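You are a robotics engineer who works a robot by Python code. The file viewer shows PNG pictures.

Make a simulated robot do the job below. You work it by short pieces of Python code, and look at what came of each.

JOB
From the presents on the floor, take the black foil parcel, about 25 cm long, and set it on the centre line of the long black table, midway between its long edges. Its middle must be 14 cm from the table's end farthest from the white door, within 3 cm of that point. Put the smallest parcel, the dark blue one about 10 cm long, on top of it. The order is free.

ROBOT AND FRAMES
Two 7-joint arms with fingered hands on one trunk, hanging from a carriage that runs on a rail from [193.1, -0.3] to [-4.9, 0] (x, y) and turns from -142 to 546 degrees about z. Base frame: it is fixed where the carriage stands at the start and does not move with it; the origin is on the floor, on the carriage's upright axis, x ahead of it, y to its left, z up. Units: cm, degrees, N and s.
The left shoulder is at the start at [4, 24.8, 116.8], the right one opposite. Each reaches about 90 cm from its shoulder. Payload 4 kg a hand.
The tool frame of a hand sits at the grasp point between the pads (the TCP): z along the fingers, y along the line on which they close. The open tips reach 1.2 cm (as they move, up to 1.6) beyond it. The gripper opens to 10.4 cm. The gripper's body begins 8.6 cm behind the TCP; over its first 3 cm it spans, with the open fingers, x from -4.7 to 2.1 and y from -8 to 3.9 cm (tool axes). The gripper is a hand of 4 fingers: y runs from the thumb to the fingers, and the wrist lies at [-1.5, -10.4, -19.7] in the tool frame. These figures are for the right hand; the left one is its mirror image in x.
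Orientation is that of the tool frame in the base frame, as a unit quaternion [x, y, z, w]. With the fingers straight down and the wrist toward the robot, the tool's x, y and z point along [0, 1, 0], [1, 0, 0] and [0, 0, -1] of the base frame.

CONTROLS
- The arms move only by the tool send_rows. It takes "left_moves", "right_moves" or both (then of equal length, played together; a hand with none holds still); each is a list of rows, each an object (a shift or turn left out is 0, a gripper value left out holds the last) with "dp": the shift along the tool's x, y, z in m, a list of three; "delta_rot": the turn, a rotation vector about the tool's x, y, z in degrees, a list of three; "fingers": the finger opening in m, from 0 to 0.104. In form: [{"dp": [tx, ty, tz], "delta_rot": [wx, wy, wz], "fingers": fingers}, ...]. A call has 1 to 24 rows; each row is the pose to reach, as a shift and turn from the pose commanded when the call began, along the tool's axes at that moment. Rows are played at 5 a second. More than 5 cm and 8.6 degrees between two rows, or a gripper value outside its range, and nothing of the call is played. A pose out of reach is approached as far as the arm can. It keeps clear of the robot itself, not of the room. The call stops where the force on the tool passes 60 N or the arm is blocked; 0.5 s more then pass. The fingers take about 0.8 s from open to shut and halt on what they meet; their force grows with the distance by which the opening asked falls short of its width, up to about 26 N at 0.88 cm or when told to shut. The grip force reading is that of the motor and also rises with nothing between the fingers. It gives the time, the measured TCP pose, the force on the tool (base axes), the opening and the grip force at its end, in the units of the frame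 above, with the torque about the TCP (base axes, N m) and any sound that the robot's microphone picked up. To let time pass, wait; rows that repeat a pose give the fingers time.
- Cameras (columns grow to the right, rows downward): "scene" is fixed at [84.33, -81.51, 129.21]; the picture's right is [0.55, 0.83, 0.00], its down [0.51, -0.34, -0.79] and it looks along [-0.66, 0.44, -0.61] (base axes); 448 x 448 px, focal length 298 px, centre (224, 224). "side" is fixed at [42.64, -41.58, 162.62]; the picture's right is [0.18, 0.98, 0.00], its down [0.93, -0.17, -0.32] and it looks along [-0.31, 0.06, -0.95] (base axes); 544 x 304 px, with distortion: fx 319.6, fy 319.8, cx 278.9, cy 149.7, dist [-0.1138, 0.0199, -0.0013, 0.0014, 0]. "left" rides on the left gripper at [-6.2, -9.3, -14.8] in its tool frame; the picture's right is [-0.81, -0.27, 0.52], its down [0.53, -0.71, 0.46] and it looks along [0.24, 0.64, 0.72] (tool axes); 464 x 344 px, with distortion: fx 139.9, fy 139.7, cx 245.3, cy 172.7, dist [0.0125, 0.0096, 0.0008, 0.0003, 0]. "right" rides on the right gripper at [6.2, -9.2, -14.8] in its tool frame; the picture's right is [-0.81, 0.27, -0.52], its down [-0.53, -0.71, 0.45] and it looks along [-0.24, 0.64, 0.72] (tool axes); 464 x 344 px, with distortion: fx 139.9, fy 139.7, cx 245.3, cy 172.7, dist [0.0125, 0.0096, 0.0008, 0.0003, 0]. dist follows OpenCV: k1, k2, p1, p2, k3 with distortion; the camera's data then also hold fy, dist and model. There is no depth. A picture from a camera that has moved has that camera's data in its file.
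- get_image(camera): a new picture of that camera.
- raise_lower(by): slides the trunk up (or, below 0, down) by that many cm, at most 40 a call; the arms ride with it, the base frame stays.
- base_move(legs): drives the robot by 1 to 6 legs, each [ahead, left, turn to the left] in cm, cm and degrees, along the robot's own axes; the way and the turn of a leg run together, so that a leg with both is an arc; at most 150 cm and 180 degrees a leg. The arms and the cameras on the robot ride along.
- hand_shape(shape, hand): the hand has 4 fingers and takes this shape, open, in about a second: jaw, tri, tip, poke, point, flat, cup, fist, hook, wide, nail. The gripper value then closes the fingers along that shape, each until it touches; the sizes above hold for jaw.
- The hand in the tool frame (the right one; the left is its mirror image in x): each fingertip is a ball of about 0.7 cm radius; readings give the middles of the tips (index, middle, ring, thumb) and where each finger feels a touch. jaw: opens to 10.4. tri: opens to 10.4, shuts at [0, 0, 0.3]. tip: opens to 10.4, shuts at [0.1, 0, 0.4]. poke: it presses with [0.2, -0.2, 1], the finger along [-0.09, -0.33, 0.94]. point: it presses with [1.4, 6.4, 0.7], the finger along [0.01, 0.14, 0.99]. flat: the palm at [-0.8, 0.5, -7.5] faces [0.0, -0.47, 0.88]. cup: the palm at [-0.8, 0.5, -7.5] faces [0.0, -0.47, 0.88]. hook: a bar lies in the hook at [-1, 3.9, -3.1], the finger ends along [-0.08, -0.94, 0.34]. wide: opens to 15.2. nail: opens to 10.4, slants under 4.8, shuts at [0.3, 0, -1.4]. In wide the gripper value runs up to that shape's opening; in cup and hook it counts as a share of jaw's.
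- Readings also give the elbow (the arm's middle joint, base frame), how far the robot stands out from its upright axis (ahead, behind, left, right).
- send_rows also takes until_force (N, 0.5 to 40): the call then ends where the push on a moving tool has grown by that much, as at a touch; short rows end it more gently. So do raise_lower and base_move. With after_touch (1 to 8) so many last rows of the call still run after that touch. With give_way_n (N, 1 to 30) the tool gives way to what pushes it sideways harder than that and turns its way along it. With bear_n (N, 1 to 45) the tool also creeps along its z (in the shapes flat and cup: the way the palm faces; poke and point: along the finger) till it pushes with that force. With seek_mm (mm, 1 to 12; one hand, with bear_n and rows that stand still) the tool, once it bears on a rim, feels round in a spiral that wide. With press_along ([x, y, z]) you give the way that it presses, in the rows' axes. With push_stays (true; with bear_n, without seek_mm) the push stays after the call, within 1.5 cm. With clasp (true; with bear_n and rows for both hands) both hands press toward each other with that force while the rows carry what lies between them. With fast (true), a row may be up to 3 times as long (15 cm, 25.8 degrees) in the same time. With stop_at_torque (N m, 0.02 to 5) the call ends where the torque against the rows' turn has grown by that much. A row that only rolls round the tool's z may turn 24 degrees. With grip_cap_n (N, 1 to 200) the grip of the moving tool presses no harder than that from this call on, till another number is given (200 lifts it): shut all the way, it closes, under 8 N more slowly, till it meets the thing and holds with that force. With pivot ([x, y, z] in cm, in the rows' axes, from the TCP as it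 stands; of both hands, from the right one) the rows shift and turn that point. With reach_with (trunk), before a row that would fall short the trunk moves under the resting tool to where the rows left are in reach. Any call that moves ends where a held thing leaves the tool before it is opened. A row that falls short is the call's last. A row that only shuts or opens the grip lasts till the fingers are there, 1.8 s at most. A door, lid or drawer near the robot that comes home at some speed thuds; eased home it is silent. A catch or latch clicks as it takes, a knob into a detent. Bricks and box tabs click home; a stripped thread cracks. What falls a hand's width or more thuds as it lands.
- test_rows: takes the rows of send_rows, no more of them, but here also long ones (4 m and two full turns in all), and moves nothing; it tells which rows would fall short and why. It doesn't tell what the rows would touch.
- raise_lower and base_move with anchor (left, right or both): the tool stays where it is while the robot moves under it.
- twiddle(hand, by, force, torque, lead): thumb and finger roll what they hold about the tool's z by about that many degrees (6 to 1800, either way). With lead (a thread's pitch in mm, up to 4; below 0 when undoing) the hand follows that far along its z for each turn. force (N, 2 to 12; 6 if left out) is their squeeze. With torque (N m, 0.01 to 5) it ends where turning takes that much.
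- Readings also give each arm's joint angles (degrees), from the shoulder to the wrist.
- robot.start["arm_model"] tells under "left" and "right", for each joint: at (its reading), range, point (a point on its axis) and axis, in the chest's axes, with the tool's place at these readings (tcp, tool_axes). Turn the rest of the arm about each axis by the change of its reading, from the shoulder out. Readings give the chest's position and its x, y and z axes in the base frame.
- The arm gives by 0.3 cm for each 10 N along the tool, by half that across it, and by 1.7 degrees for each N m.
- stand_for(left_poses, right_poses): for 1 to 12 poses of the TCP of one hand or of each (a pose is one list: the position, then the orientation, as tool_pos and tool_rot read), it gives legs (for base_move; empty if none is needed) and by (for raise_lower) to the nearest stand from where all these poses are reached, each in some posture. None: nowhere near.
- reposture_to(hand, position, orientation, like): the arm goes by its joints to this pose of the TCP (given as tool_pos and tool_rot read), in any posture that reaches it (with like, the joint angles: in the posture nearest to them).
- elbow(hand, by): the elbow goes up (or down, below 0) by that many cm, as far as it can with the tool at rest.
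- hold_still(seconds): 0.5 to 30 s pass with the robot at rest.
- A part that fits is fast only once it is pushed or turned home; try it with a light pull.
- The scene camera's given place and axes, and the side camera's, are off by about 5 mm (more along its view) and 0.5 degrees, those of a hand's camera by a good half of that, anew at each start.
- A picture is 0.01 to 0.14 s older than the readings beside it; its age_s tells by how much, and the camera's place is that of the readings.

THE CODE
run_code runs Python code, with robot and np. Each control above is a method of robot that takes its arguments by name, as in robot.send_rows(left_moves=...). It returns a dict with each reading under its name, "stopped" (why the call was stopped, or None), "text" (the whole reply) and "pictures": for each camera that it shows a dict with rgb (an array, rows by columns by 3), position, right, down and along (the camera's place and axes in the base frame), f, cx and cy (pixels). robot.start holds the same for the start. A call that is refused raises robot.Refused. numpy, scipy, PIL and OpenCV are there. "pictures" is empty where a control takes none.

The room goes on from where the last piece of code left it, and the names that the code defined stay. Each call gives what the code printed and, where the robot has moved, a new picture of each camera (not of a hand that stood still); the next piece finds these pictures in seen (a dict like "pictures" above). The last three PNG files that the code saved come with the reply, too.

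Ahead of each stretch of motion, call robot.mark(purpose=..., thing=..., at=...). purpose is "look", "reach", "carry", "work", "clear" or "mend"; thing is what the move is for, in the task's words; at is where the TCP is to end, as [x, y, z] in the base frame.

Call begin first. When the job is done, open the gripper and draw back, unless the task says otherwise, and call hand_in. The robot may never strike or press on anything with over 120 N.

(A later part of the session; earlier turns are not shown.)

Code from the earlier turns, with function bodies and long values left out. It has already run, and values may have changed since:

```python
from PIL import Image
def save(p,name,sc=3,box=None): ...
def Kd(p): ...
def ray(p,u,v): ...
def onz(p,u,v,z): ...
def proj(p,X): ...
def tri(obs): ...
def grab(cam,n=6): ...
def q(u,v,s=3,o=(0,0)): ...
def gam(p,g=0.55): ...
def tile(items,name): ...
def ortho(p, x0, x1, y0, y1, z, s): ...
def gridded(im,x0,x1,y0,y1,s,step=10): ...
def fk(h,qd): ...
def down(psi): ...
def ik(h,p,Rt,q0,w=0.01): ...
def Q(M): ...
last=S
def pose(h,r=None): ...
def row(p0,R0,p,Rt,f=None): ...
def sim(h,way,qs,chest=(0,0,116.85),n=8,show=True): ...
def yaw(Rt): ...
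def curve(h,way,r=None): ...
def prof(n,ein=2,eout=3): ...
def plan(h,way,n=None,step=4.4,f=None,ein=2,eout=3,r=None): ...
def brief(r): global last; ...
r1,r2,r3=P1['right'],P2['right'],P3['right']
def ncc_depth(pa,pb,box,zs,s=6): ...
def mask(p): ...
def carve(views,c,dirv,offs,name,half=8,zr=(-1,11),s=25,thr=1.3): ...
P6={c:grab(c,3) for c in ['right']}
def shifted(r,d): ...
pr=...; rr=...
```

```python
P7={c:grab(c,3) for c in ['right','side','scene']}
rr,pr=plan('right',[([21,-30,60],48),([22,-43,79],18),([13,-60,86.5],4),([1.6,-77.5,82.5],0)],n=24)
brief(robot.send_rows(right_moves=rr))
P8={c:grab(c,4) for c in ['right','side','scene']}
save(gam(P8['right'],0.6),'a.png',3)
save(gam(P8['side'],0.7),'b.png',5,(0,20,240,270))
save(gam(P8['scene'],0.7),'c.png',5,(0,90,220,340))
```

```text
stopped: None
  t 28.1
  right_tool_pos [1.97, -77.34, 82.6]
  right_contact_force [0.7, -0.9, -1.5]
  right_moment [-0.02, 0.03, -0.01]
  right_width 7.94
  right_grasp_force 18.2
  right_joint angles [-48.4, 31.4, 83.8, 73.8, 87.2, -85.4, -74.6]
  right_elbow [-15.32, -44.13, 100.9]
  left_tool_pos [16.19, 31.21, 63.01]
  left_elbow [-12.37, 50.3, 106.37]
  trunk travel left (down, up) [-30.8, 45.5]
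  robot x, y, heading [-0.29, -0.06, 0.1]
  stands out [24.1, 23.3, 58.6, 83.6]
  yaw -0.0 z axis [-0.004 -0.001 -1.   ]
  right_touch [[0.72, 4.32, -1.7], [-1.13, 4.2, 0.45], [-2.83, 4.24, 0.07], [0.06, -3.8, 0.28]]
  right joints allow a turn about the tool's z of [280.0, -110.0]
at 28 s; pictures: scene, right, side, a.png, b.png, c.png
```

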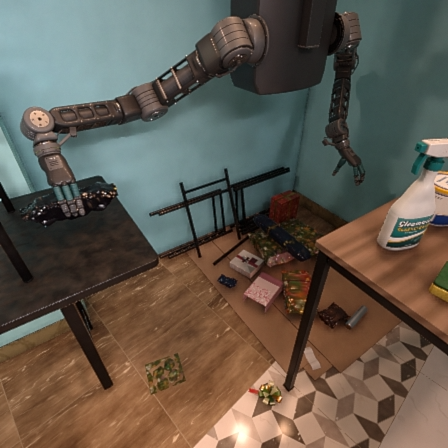

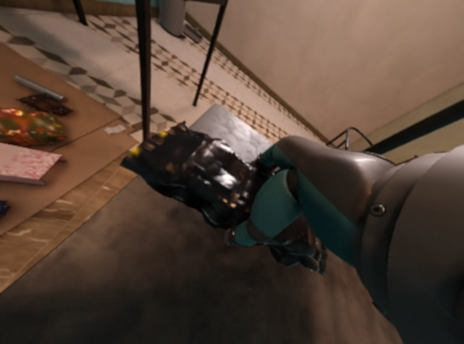

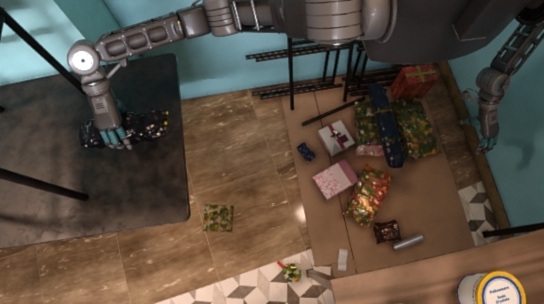

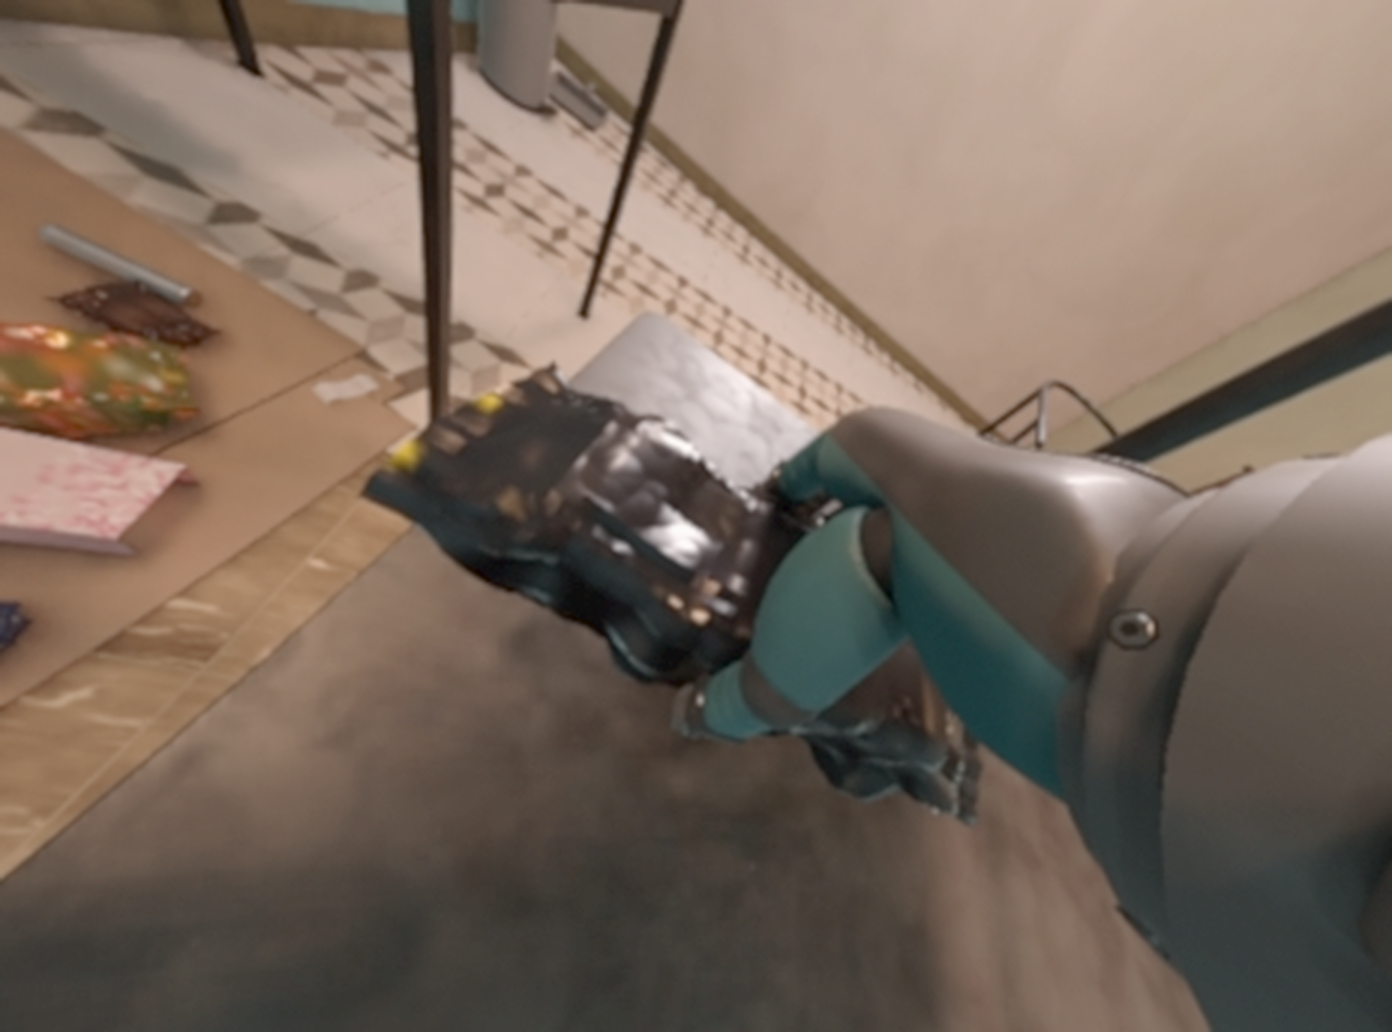

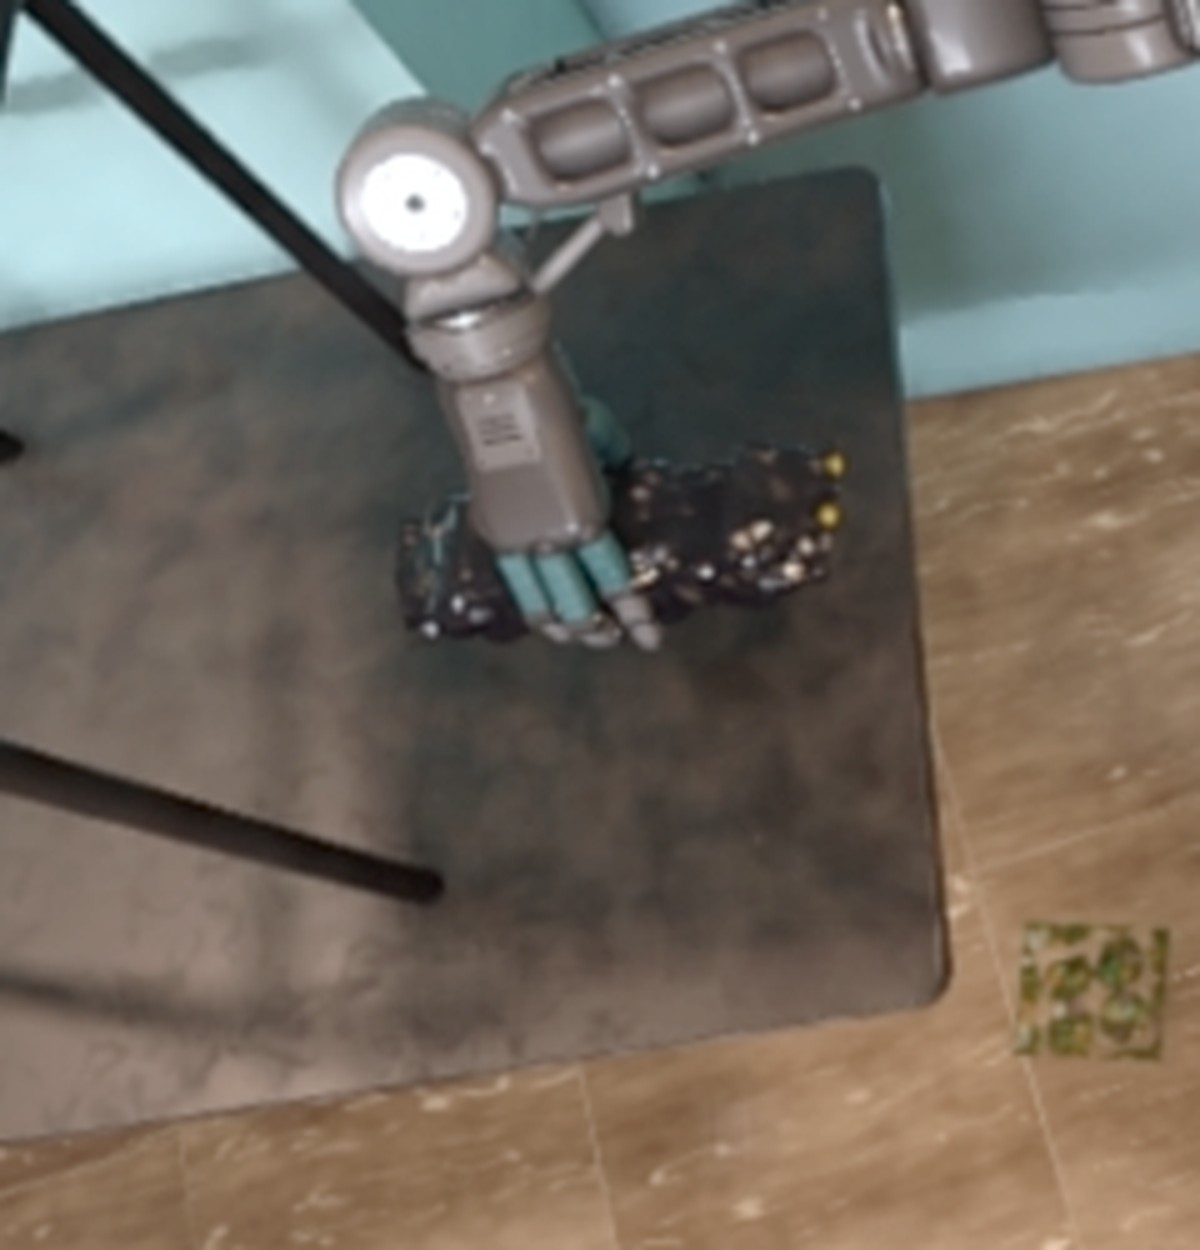

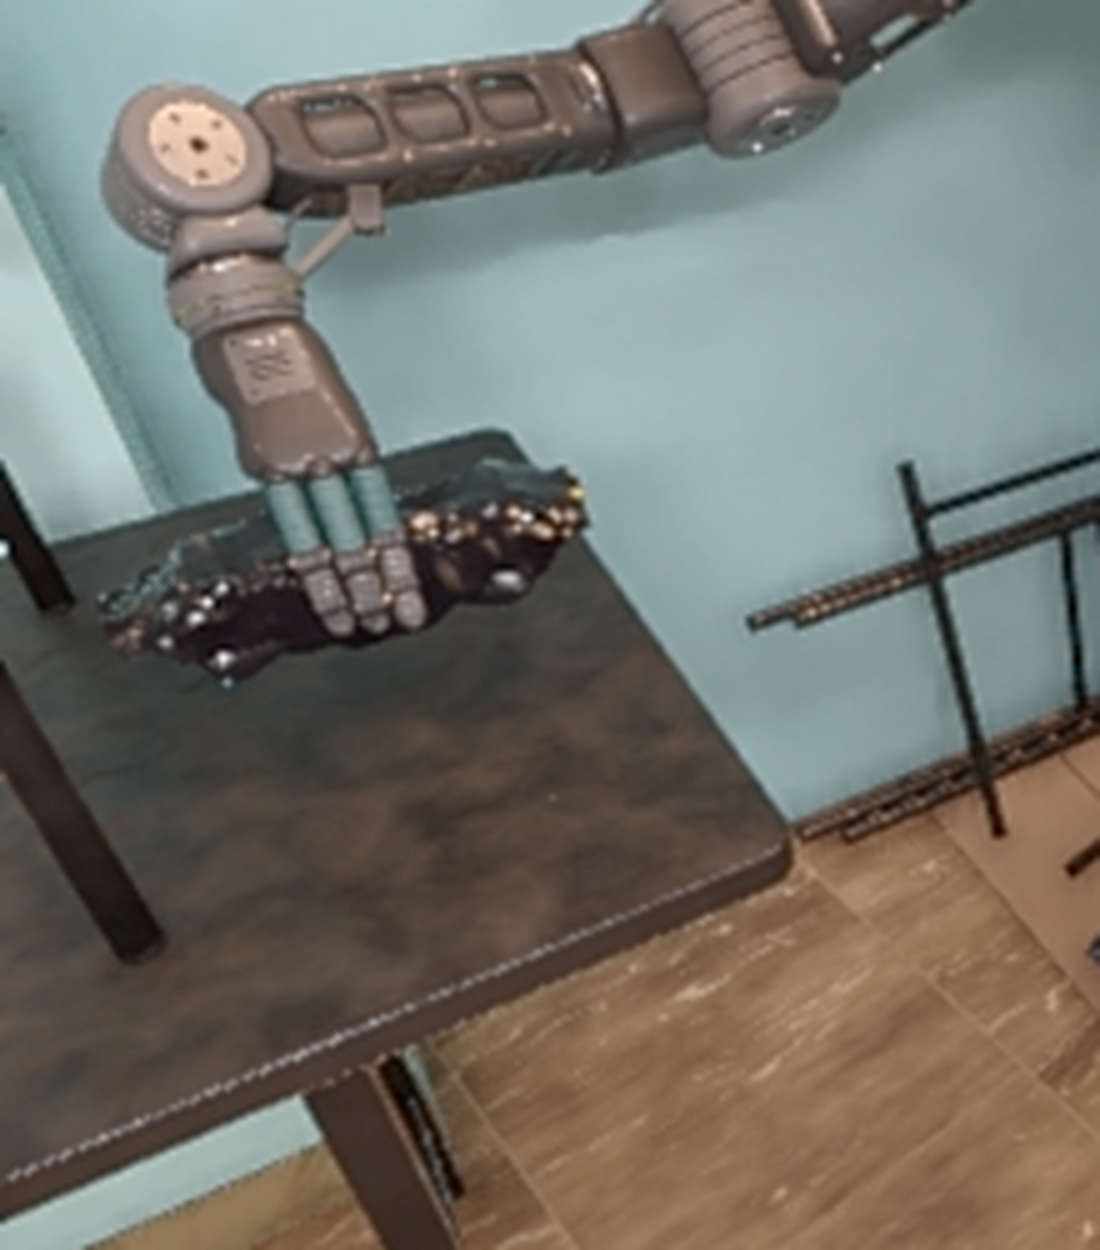

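```python
B=(-30,34,-100,-58)
o=[gridded(ortho(gam(P8[c],0.6),*B,75,11),*B,11,5) for c in ('right','side','scene')]
Image.fromarray(np.hstack(o)).save('a.png')
s8,c8,r8=P8['side'],P8['scene'],P8['right']
print('yellow1',tri([(s8,*q(836,464,5,(0,20))),(r8,*q(405,455))]),'yellow2',tri([(s8,*q(827,514,5,(0,20))),(r8,*q(488,404)),(c8,*q(574,492,5,(0,90)))]))
print('yellow2 s/c',tri([(s8,*q(827,514,5,(0,20))),(c8,*q(574,492,5,(0,90)))]))
print('far corner',tri([(s8,*q(400,522,5,(0,20))),(r8,*q(970,823))]))
print('table corner',tri([(s8,*q(945,995,5,(0,20))),(r8,*q(648,312)),(c8,*q(790,838,5,(0,90)))]))
print('edge pts',[onz(r8,*q(u,v),75).round(2) for u,v in ((0,882),(200,712),(412,527),(575,375),(700,345),(815,432))])
print('wrist cap',tri([(s8,*q(415,203,5,(0,20))),(c8,*q(199,145,5,(0,90)))]))
qq=np.array(last['right_joint angles']); print(fk('right',qq)[2][5]+last['chest position'],fk('right',qq)[0]+last['chest position'])
B=(-8,12,-94,-62)
o=[gridded(ortho(gam(P8[c],0.5),*B,84.2,20),*B,20,2) for c in ('side',)]
Image.fromarray(np.hstack(o)).resize((1280,800)).save('b.png')
```

```text
yellow1 (array([ 4.000e-02, -6.521e+01,  8.324e+01]), [np.float64(0.37), np.float64(0.37)]) yellow2 (array([  3.06, -65.92,  83.84]), [np.float64(0.41), np.float64(0.47), np.float64(0.35)])
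yellow2 s/c (array([  3.51, -66.11,  84.16]), [np.float64(0.23), np.float64(0.23)])
far corner (array([ -1.63, -91.79,  82.44]), [np.float64(0.28), np.float64(0.28)])
table corner (array([ 28.25, -64.35,  74.55]), [np.float64(0.64), np.float64(0.4), np.float64(0.63)])
edge pts [array([-11.38, -63.92,  75.  ]), array([ -7.46, -63.84,  75.  ]), array([  0.96, -63.94,  75.  ]), array([ 15.47, -63.94,  75.  ]), array([ 27.88, -69.41,  75.  ]), array([ 28.02, -83.2 ,  75.  ])]
wrist cap (array([ -5.5 , -78.2 , 104.18]), [np.float64(0.11), np.float64(0.11)])
[ -8.24375825 -78.76297776 102.37862922] [  2.16811881 -77.22796015  82.63956097]
at 28 s; pictures: a.png, b.png
```

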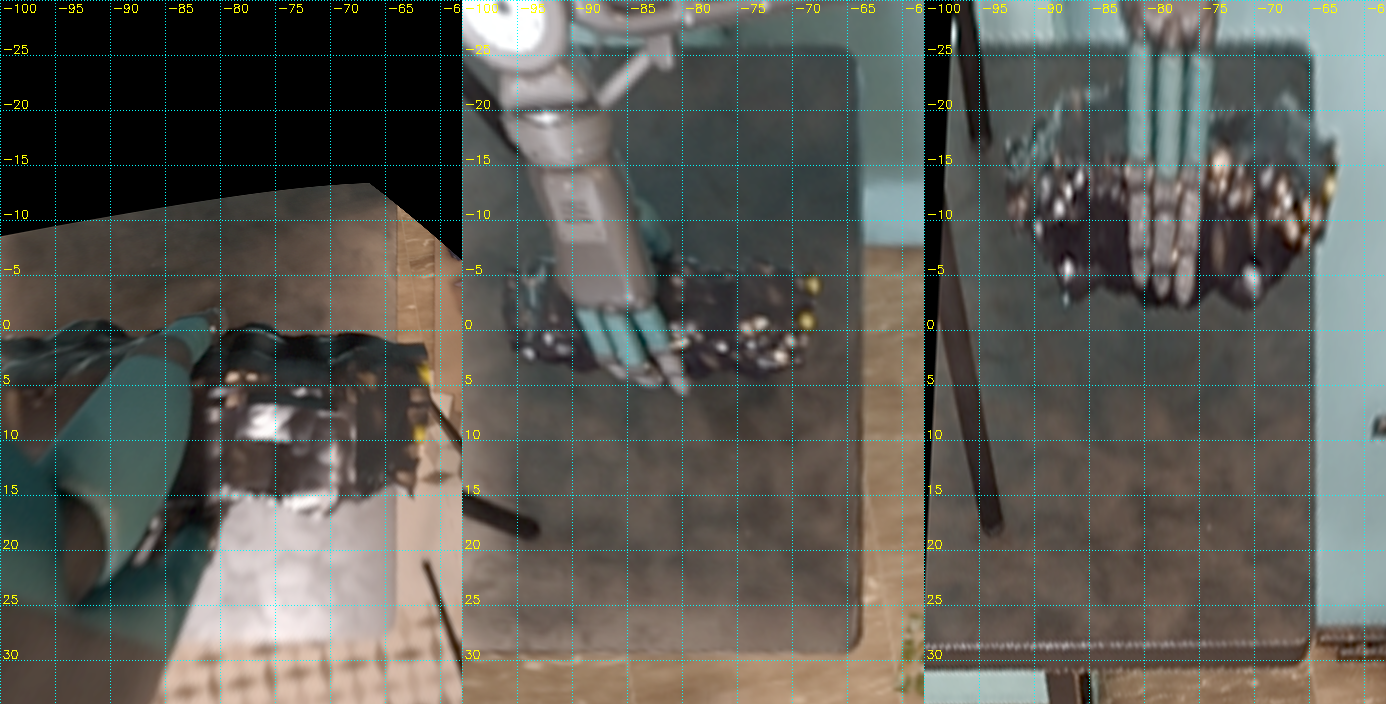

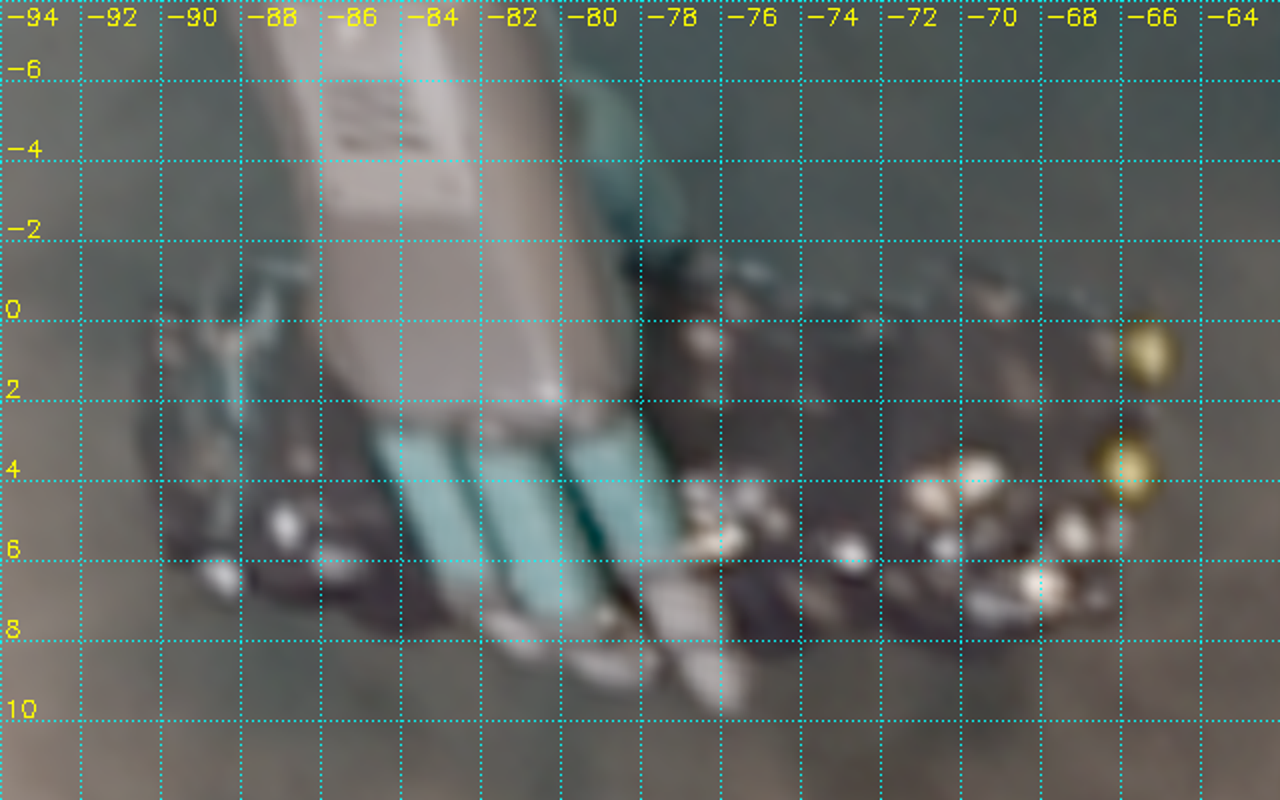

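```python
robot.mark(purpose='carry',thing='black foil parcel',at=[0.8,-77.4,77.3])
p0,R0=pose('right')
pts=[[1.3,-77.4,81.4],[0.85,-77.4,80.0],[0.8,-77.4,78.8],[0.8,-77.4,78.0],[0.8,-77.4,77.4],[0.8,-77.4,76.9],[0.8,-77.4,76.4],[0.8,-77.4,76.0]]
brief(robot.send_rows(right_moves=[row(p0,R0,p,down(0)) for p in pts],until_force=3))
P9={c:grab(c,3) for c in ['right','side','scene']}
save(gam(P9['right'],0.6),'a.png',3)
save(gam(P9['scene'],0.6),'c.png',7,(0,140,170,290))
```

```text
stopped: stopped in row 6 (right hand): the force on the tool changed by as much as was asked; the commanded pose now lies on the row's line, as far along as the tool got
  t 31.0
  right_tool_pos [0.63, -77.45, 77.66]
  right_contact_force [-0.9, 0.5, -1.5]
  right_moment [0.05, 0.0, 0.02]
  right_width 7.95
  right_grasp_force 18.2
  right_joint angles [-45.5, 31.0, 80.8, 67.2, 85.9, -82.7, -81.0]
  right_elbow [-14.26, -44.2, 99.73]
  left_tool_pos [16.19, 31.17, 63.0]
  left_elbow [-12.37, 50.3, 106.37]
  trunk travel left (down, up) [-30.8, 45.5]
  robot x, y, heading [-0.29, -0.06, 0.1]
  stands out [24.1, 22.4, 58.6, 83.4]
  yaw -0.0 z axis [-0.004 -0.001 -1.   ]
  right_touch [[0.71, 4.33, -1.7], [-1.15, 4.21, 0.4], [-2.69, 4.24, -0.01], [0.02, -3.78, 0.26]]
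  right joints allow a turn about the tool's z of [280.0, -100.0]
  stopped in row 6 (right hand) the force on the tool changed by as much as was asked; the commanded pose now lies on the row's line, as far along as the tool got
at 31 s; pictures: scene, right, side, a.png, c.png
```

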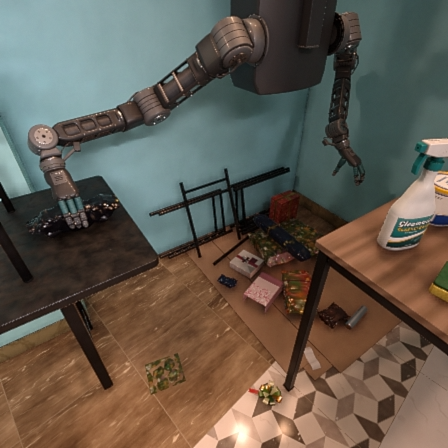

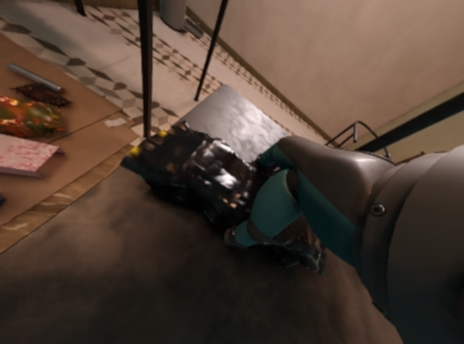

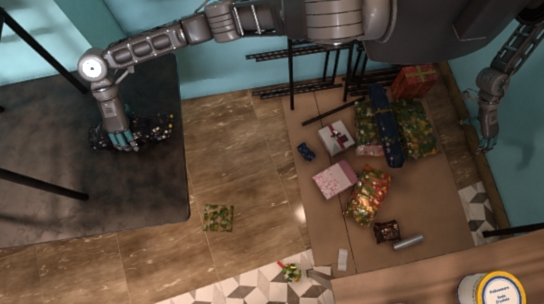

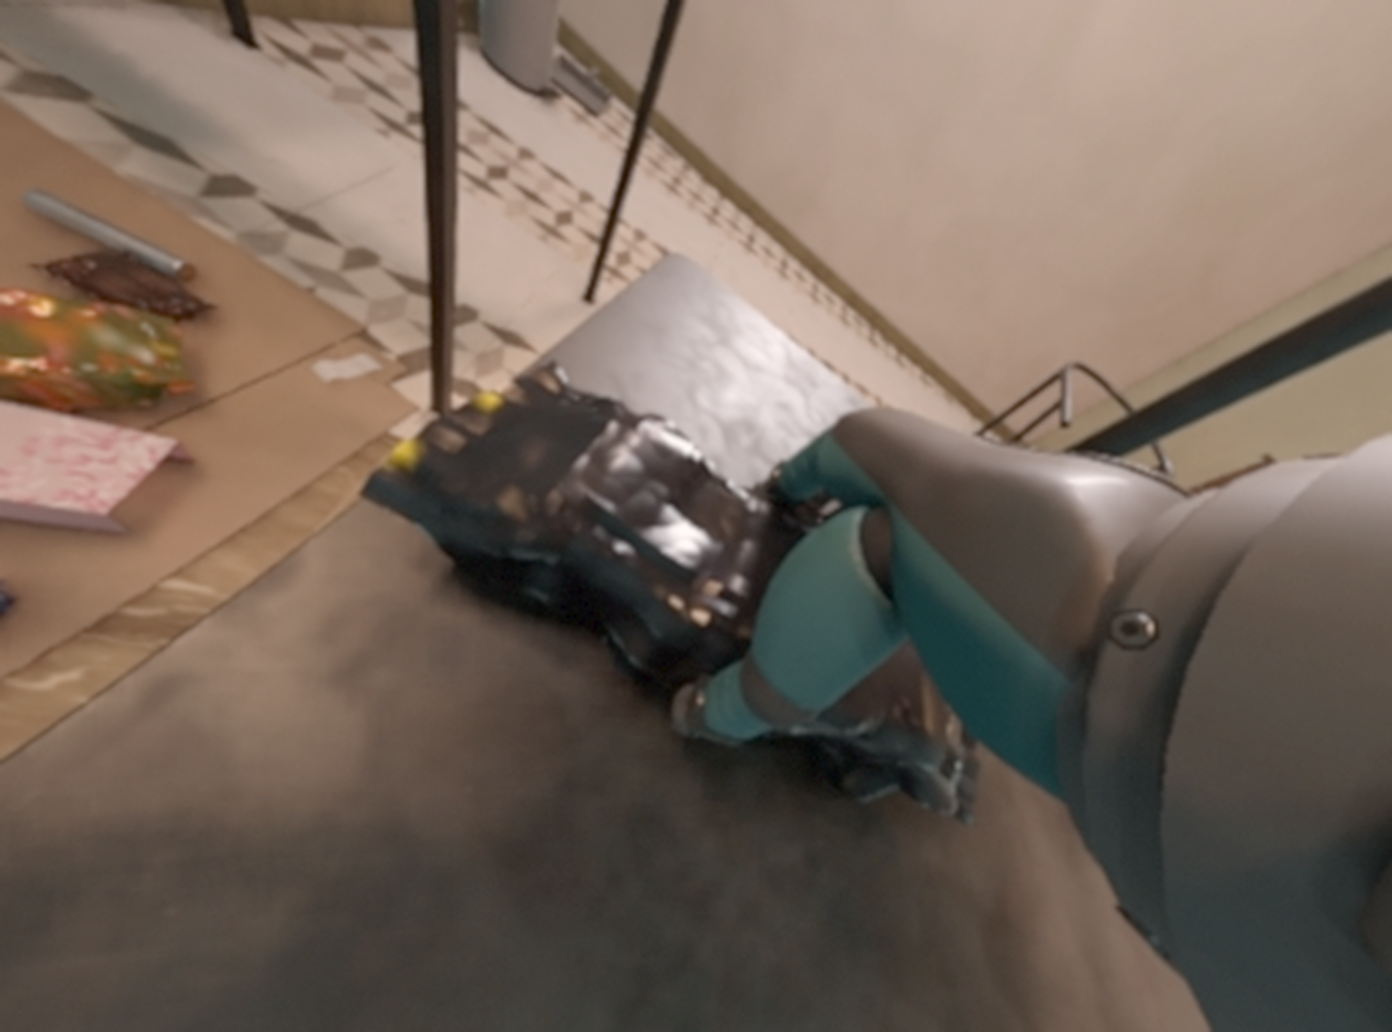

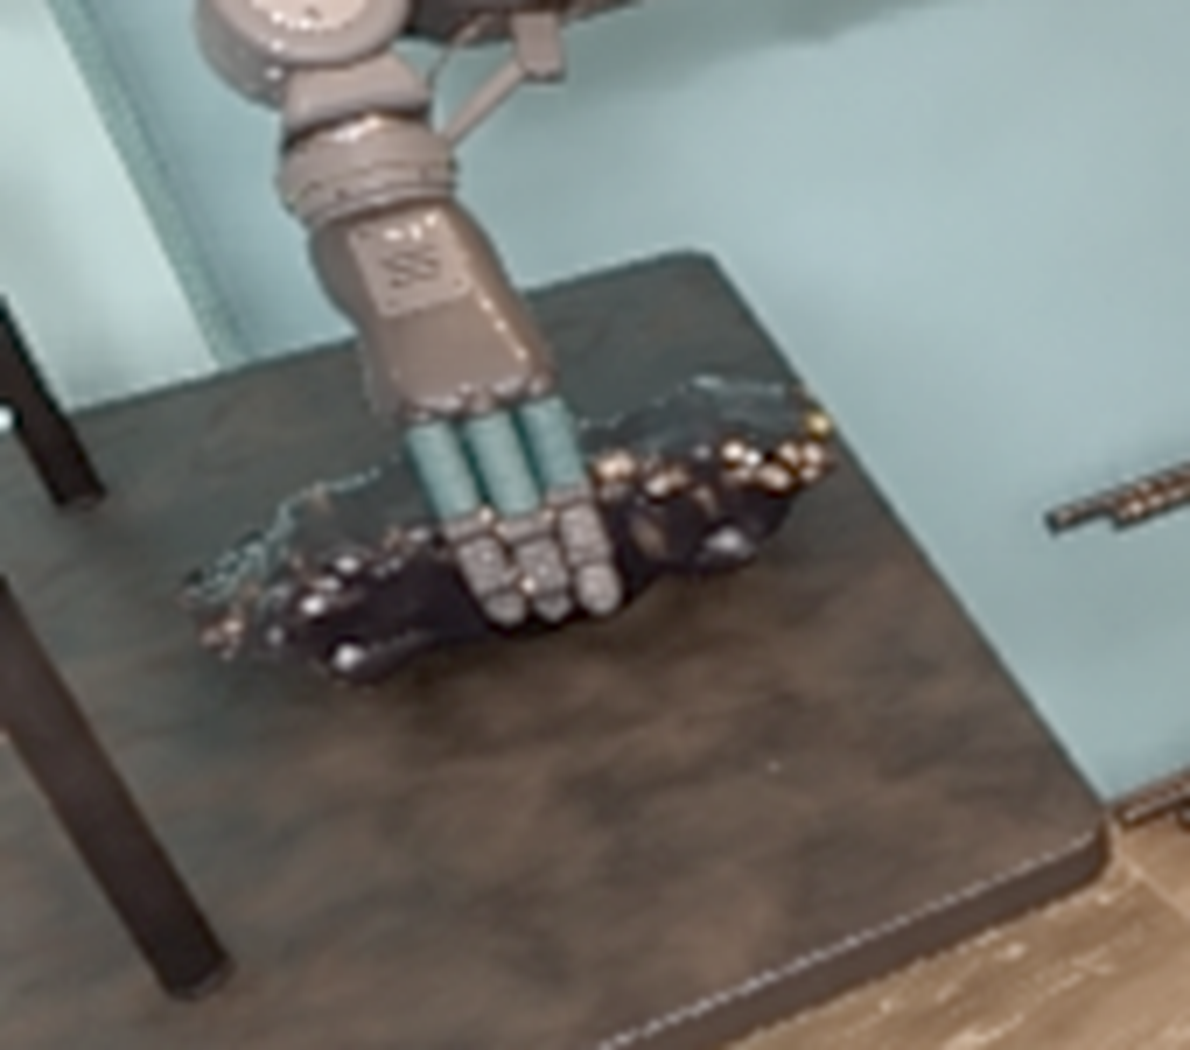

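```python
robot.mark(purpose='clear',thing='black foil parcel',at=[1.2,-77,88])
p0,R0=pose('right')
pts=[([0.7,-77.45,77.5],0.088),([0.85,-77.45,77.5],0.104),([1.0,-77.45,77.6],0.104),([1.15,-77.45,78.6],0.104),([1.2,-77.45,81],0.104),([1.2,-77.4,84.5],0.104),([1.4,-77,87.5],0.104)]
brief(robot.send_rows(right_moves=[row(p0,R0,p,down(0),f) for p,f in pts]))
P10={c:grab(c,4) for c in ['right','side','scene']}
save(gam(P10['right'],0.6),'a.png',3)
save(gam(P10['scene'],0.6),'c.png',7,(0,140,170,290))
```

```text
stopped: None
  t 32.9
  right_tool_pos [1.41, -77.1, 87.62]
  right_contact_force [0.5, -0.3, 0.4]
  right_moment [0.0, -0.08, -0.01]
  right_width 9.75
  right_grasp_force 0.1
  right_joint angles [-51.2, 31.6, 89.3, 77.7, 88.8, -89.9, -70.7]
  right_elbow [-16.3, -44.41, 102.11]
  left_tool_pos [16.19, 31.18, 63.0]
  left_elbow [-12.37, 50.3, 106.37]
  trunk travel left (down, up) [-30.8, 45.5]
  robot x, y, heading [-0.29, -0.06, 0.1]
  stands out [24.1, 24.2, 58.6, 83.5]
  yaw -0.1 z axis [ 0.008  0.003 -1.   ]
  right joints allow a turn about the tool's z of [150.0, -80.0]
at 34 s; pictures: scene, right, side, a.png, c.png
```

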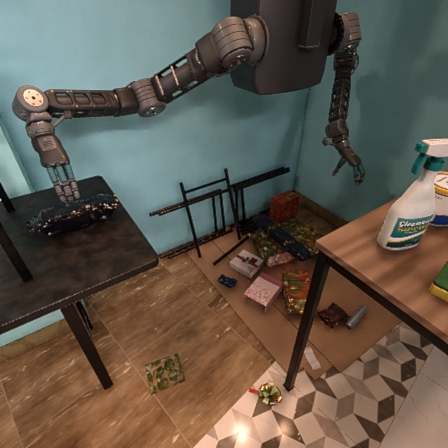

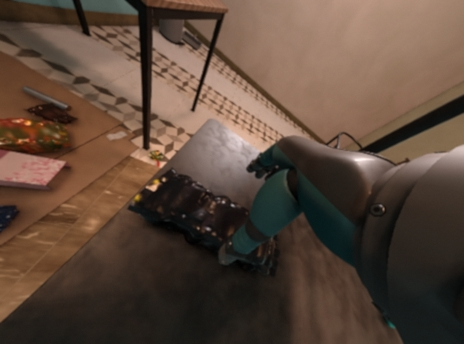

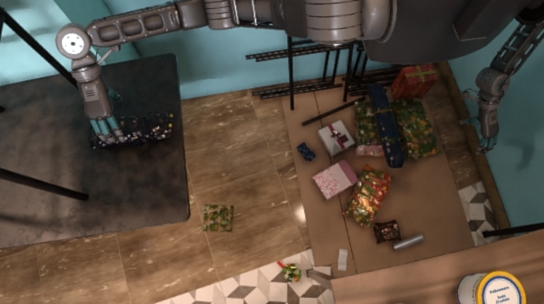

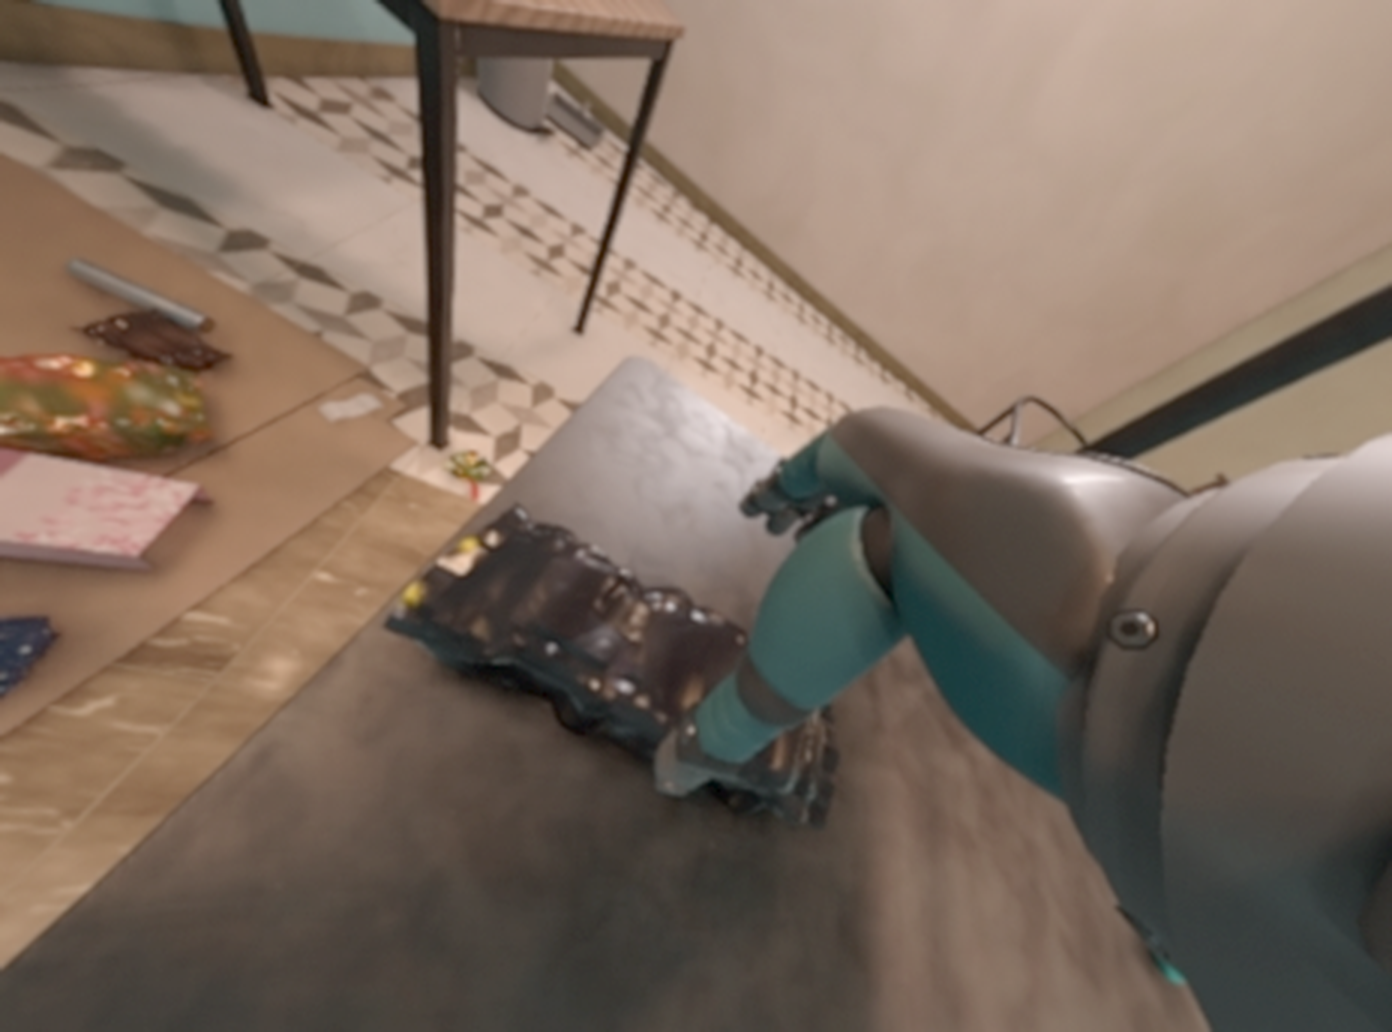

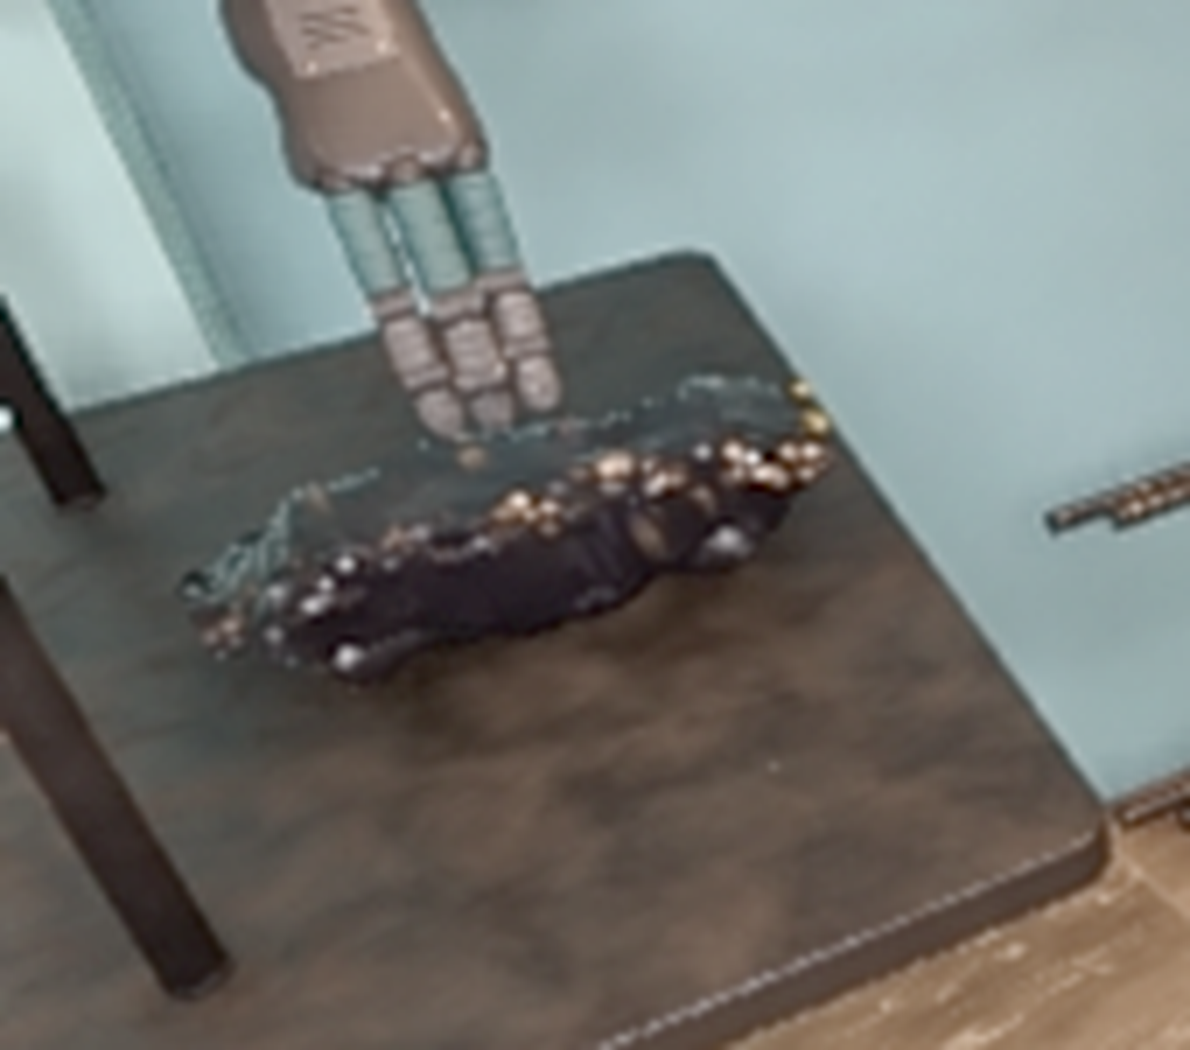

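```python
B=(-16,2,-27,-9)
bv={'r1':r1,'r2':r2,'r7':P7['right'],'sd':P10['side'],'sc':P10['scene'],'r10':P10['right']}
o=[gridded(ortho(gam(p,0.6),*B,4.3,24),*B,24,2) for p in bv.values()]
Image.fromarray(np.vstack([np.hstack(o[:3]),np.hstack(o[3:])])).save('a.png')
a=np.radians(25)
carve({k:bv[k] for k in ('r1','r2','r7','sd','sc')},(-7.2,-18.6),(np.cos(a),np.sin(a)),(-3,-2,-1,0,1.5,3),'b.png')
```

```text
at 34 s; pictures: a.png, b.png
```

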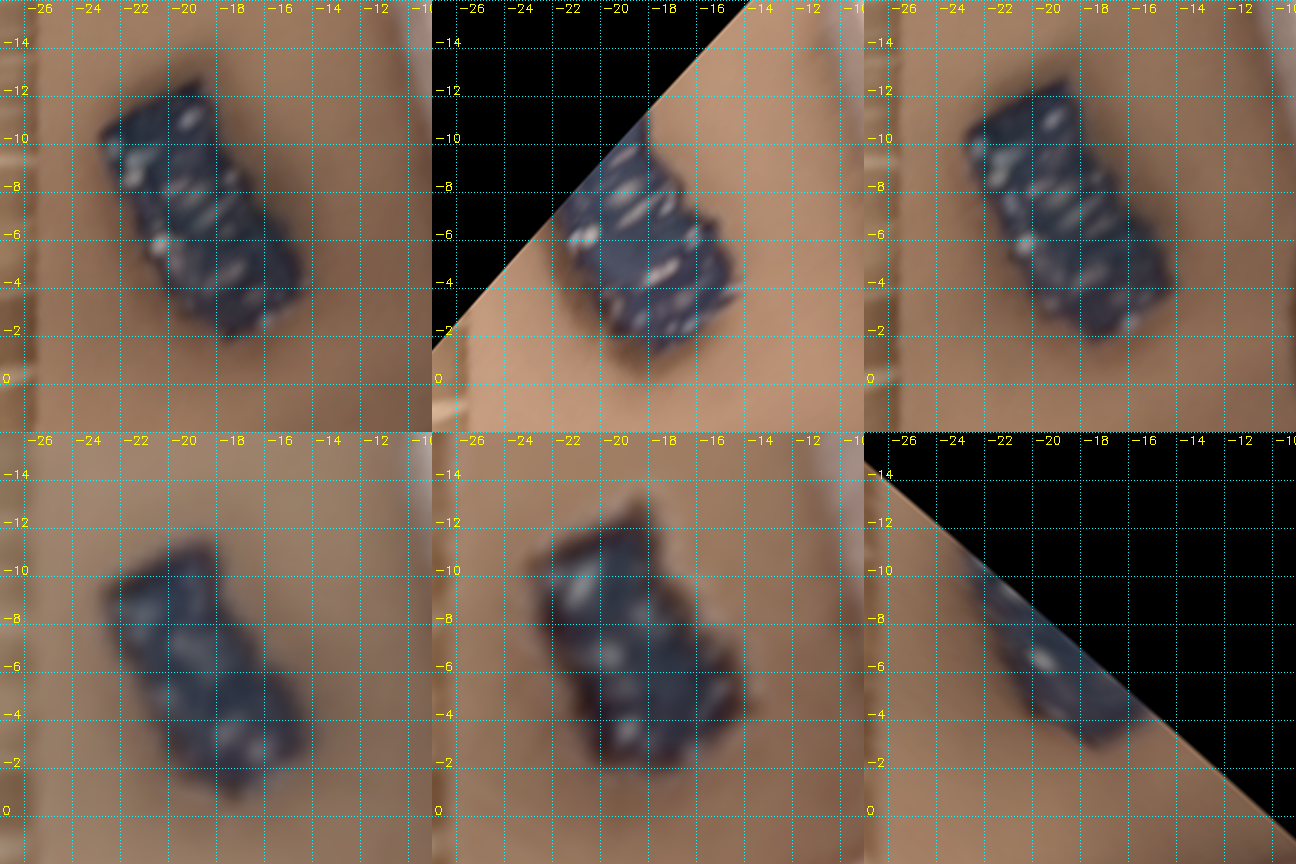

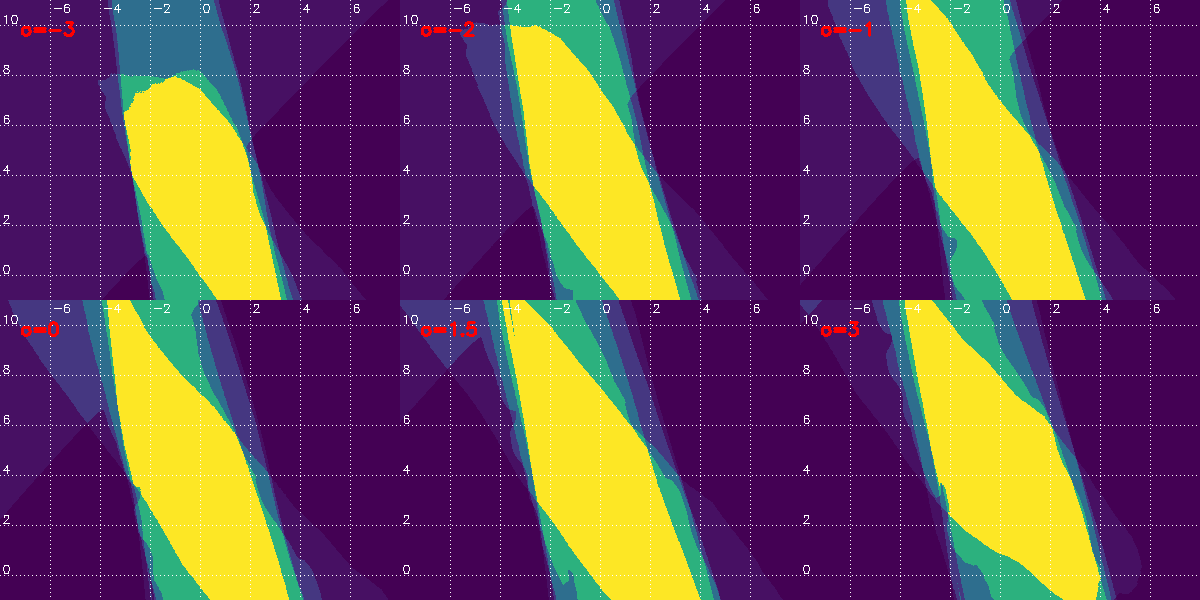

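```python
def simrows(pr):
    qq=np.array(last['right_joint angles']); ch=np.array(last['chest position'])
    for i,p in enumerate(pr):
        qq,e=ik('right',p[:3]-ch,down(p[3]),qq)
        if i%2==1: print(p.round(0),qq.round(0),round(e,2),(fk('right',qq)[2][3]+ch).round(0))
way=[([10,-60,86],4),([17,-43,73],24),([12,-28,54],66),([-7.3,-18.9,44],118)]
rr,pr=plan('right',way,f=0.08,step=4.7,ein=1,eout=2)
print(len(rr)); simrows(pr)
print(robot.test_rows(right_moves=rr[:24])['text'])
```

```text
23
[  5. -71.  87.   1.] [-50.  23.  86.  95.  87. -88. -62.] 0.0 [-18. -40. 100.]
[  9. -63.  86.   3.] [-49.  13.  81. 113.  84. -86. -55.] 0.0 [-19. -35.  98.]
[ 12. -55.  84.   7.] [-48.   6.  73. 126.  79. -83. -53.] 0.0 [-19. -31.  96.]
[ 16. -49.  79.  15.] [-47.   0.  60. 129.  71. -79. -58.] 0.0 [-19. -28.  95.]
[ 17. -42.  72.  25.] [-47.  -4.  47. 127.  65. -74. -69.] 0.0 [-18. -25.  95.]
[ 16. -36.  65.  39.] [-48.  -5.  37. 120.  62. -71. -84.] 0.0 [-18. -24.  95.]
[ 14. -31.  58.  54.] [-47.  -3.  27. 110.  59. -68. -99.] 0.0 [-18. -24.  94.]
[ 11. -27.  53.  70.] [ -45.   -0.   20.  101.   57.  -67. -112.] 0.0 [-17. -26.  94.]
[  7. -24.  49.  86.] [ -45.    2.   12.   93.   54.  -65. -124.] 0.0 [-17. -27.  93.]
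[  0. -21.  46. 102.] [ -46.    4.    5.   87.   49.  -63. -135.] 0.0 [-17. -27.  94.]
[ -6. -19.  44. 115.] [ -48.    5.   -1.   83.   44.  -60. -143.] 0.0 [-18. -28.  95.]
every row is in reach
right fingertips at the last pose, as now bent (base frame): [[-10.8, -14.0, 43.7], [-9.3, -13.2, 43.6], [-7.9, -12.3, 43.9], [-4.7, -24.1, 43.9]]
at 36 s; pictures: scene, side
```

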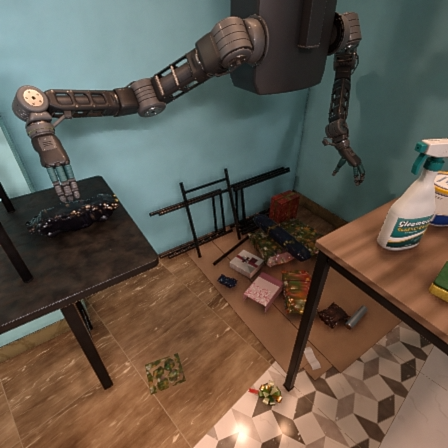

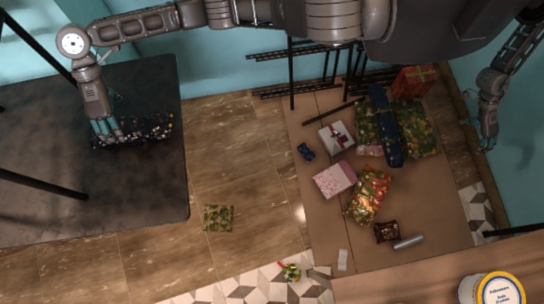

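```python
p0,R0=pose('right')
tr=rr[1::2]+[rr[-1]]+[row(p0,R0,[-7.3,-18.9,z],down(118),0.08) for z in (41,38,36,34.5,33.3)]
t=robot.test_rows(right_moves=tr)['text']; print(t)
if t.startswith('every'):
    robot.mark(purpose='reach',thing='small dark blue parcel',at=[-7.3,-18.9,3.0])
    brief(robot.send_rows(right_moves=rr))
    P11={c:grab(c,4) for c in ['right','side','scene']}
    if last['stopped'] is None and last['right_elbow'][0]>-30:
        brief(robot.raise_lower(by=last['trunk travel left (down, up)'][0]))
        P12={c:grab(c,4) for c in ['right','side','scene']}
        save(gam(P12['right'],0.6),'a.png',3)
```

```text
every row is in reach
right fingertips at the last pose, as now bent (base frame): [[-10.9, -14.0, 33.0], [-9.4, -13.2, 32.9], [-7.9, -12.3, 33.2], [-4.8, -24.1, 33.2]]
stopped: None
  t 43.6
  right_tool_pos [-7.77, -18.85, 44.02]
  right_contact_force [-0.3, -0.7, -0.8]
  right_moment [0.01, -0.02, 0.0]
  right_width 8.19
  right_grasp_force 0.1
  right_joint angles [-46.1, 18.0, -16.2, 81.5, 52.5, -50.0, -135.2]
  right_elbow [-16.39, -33.88, 94.58]
  left_tool_pos [16.2, 31.17, 63.01]
  left_elbow [-12.22, 50.18, 106.23]
  trunk travel left (down, up) [-30.8, 45.5]
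  robot x, y, heading [-0.29, -0.06, 0.1]
  stands out [24.1, 24.5, 58.5, 41.0]
  yaw 118.0 z axis [-0.001  0.004 -1.   ]
  right joints allow a turn about the tool's z of [80.0, -200.0]
stopped: None
  t 47.9
  right_tool_pos [-7.58, -18.89, 13.24]
  right_contact_force [-0.3, 0.2, 0.1]
  right_moment [-0.01, 0.02, -0.01]
  right_width 8.19
  right_grasp_force 0.0
  right_joint angles [-46.5, 17.9, -15.9, 82.2, 52.2, -50.3, -134.9]
  right_elbow [-16.62, -34.01, 64.34]
  left_tool_pos [16.12, 31.13, 32.34]
  left_elbow [-12.38, 50.41, 75.42]
  trunk travel left (down, up) [0.0, 76.3]
  robot x, y, heading [-0.29, -0.06, 0.1]
  stands out [24.1, 24.6, 58.6, 41.0]
  yaw 118.0 z axis [-0.005  0.005 -1.   ]
at 48 s; pictures: scene, right, left, side, a.png
```

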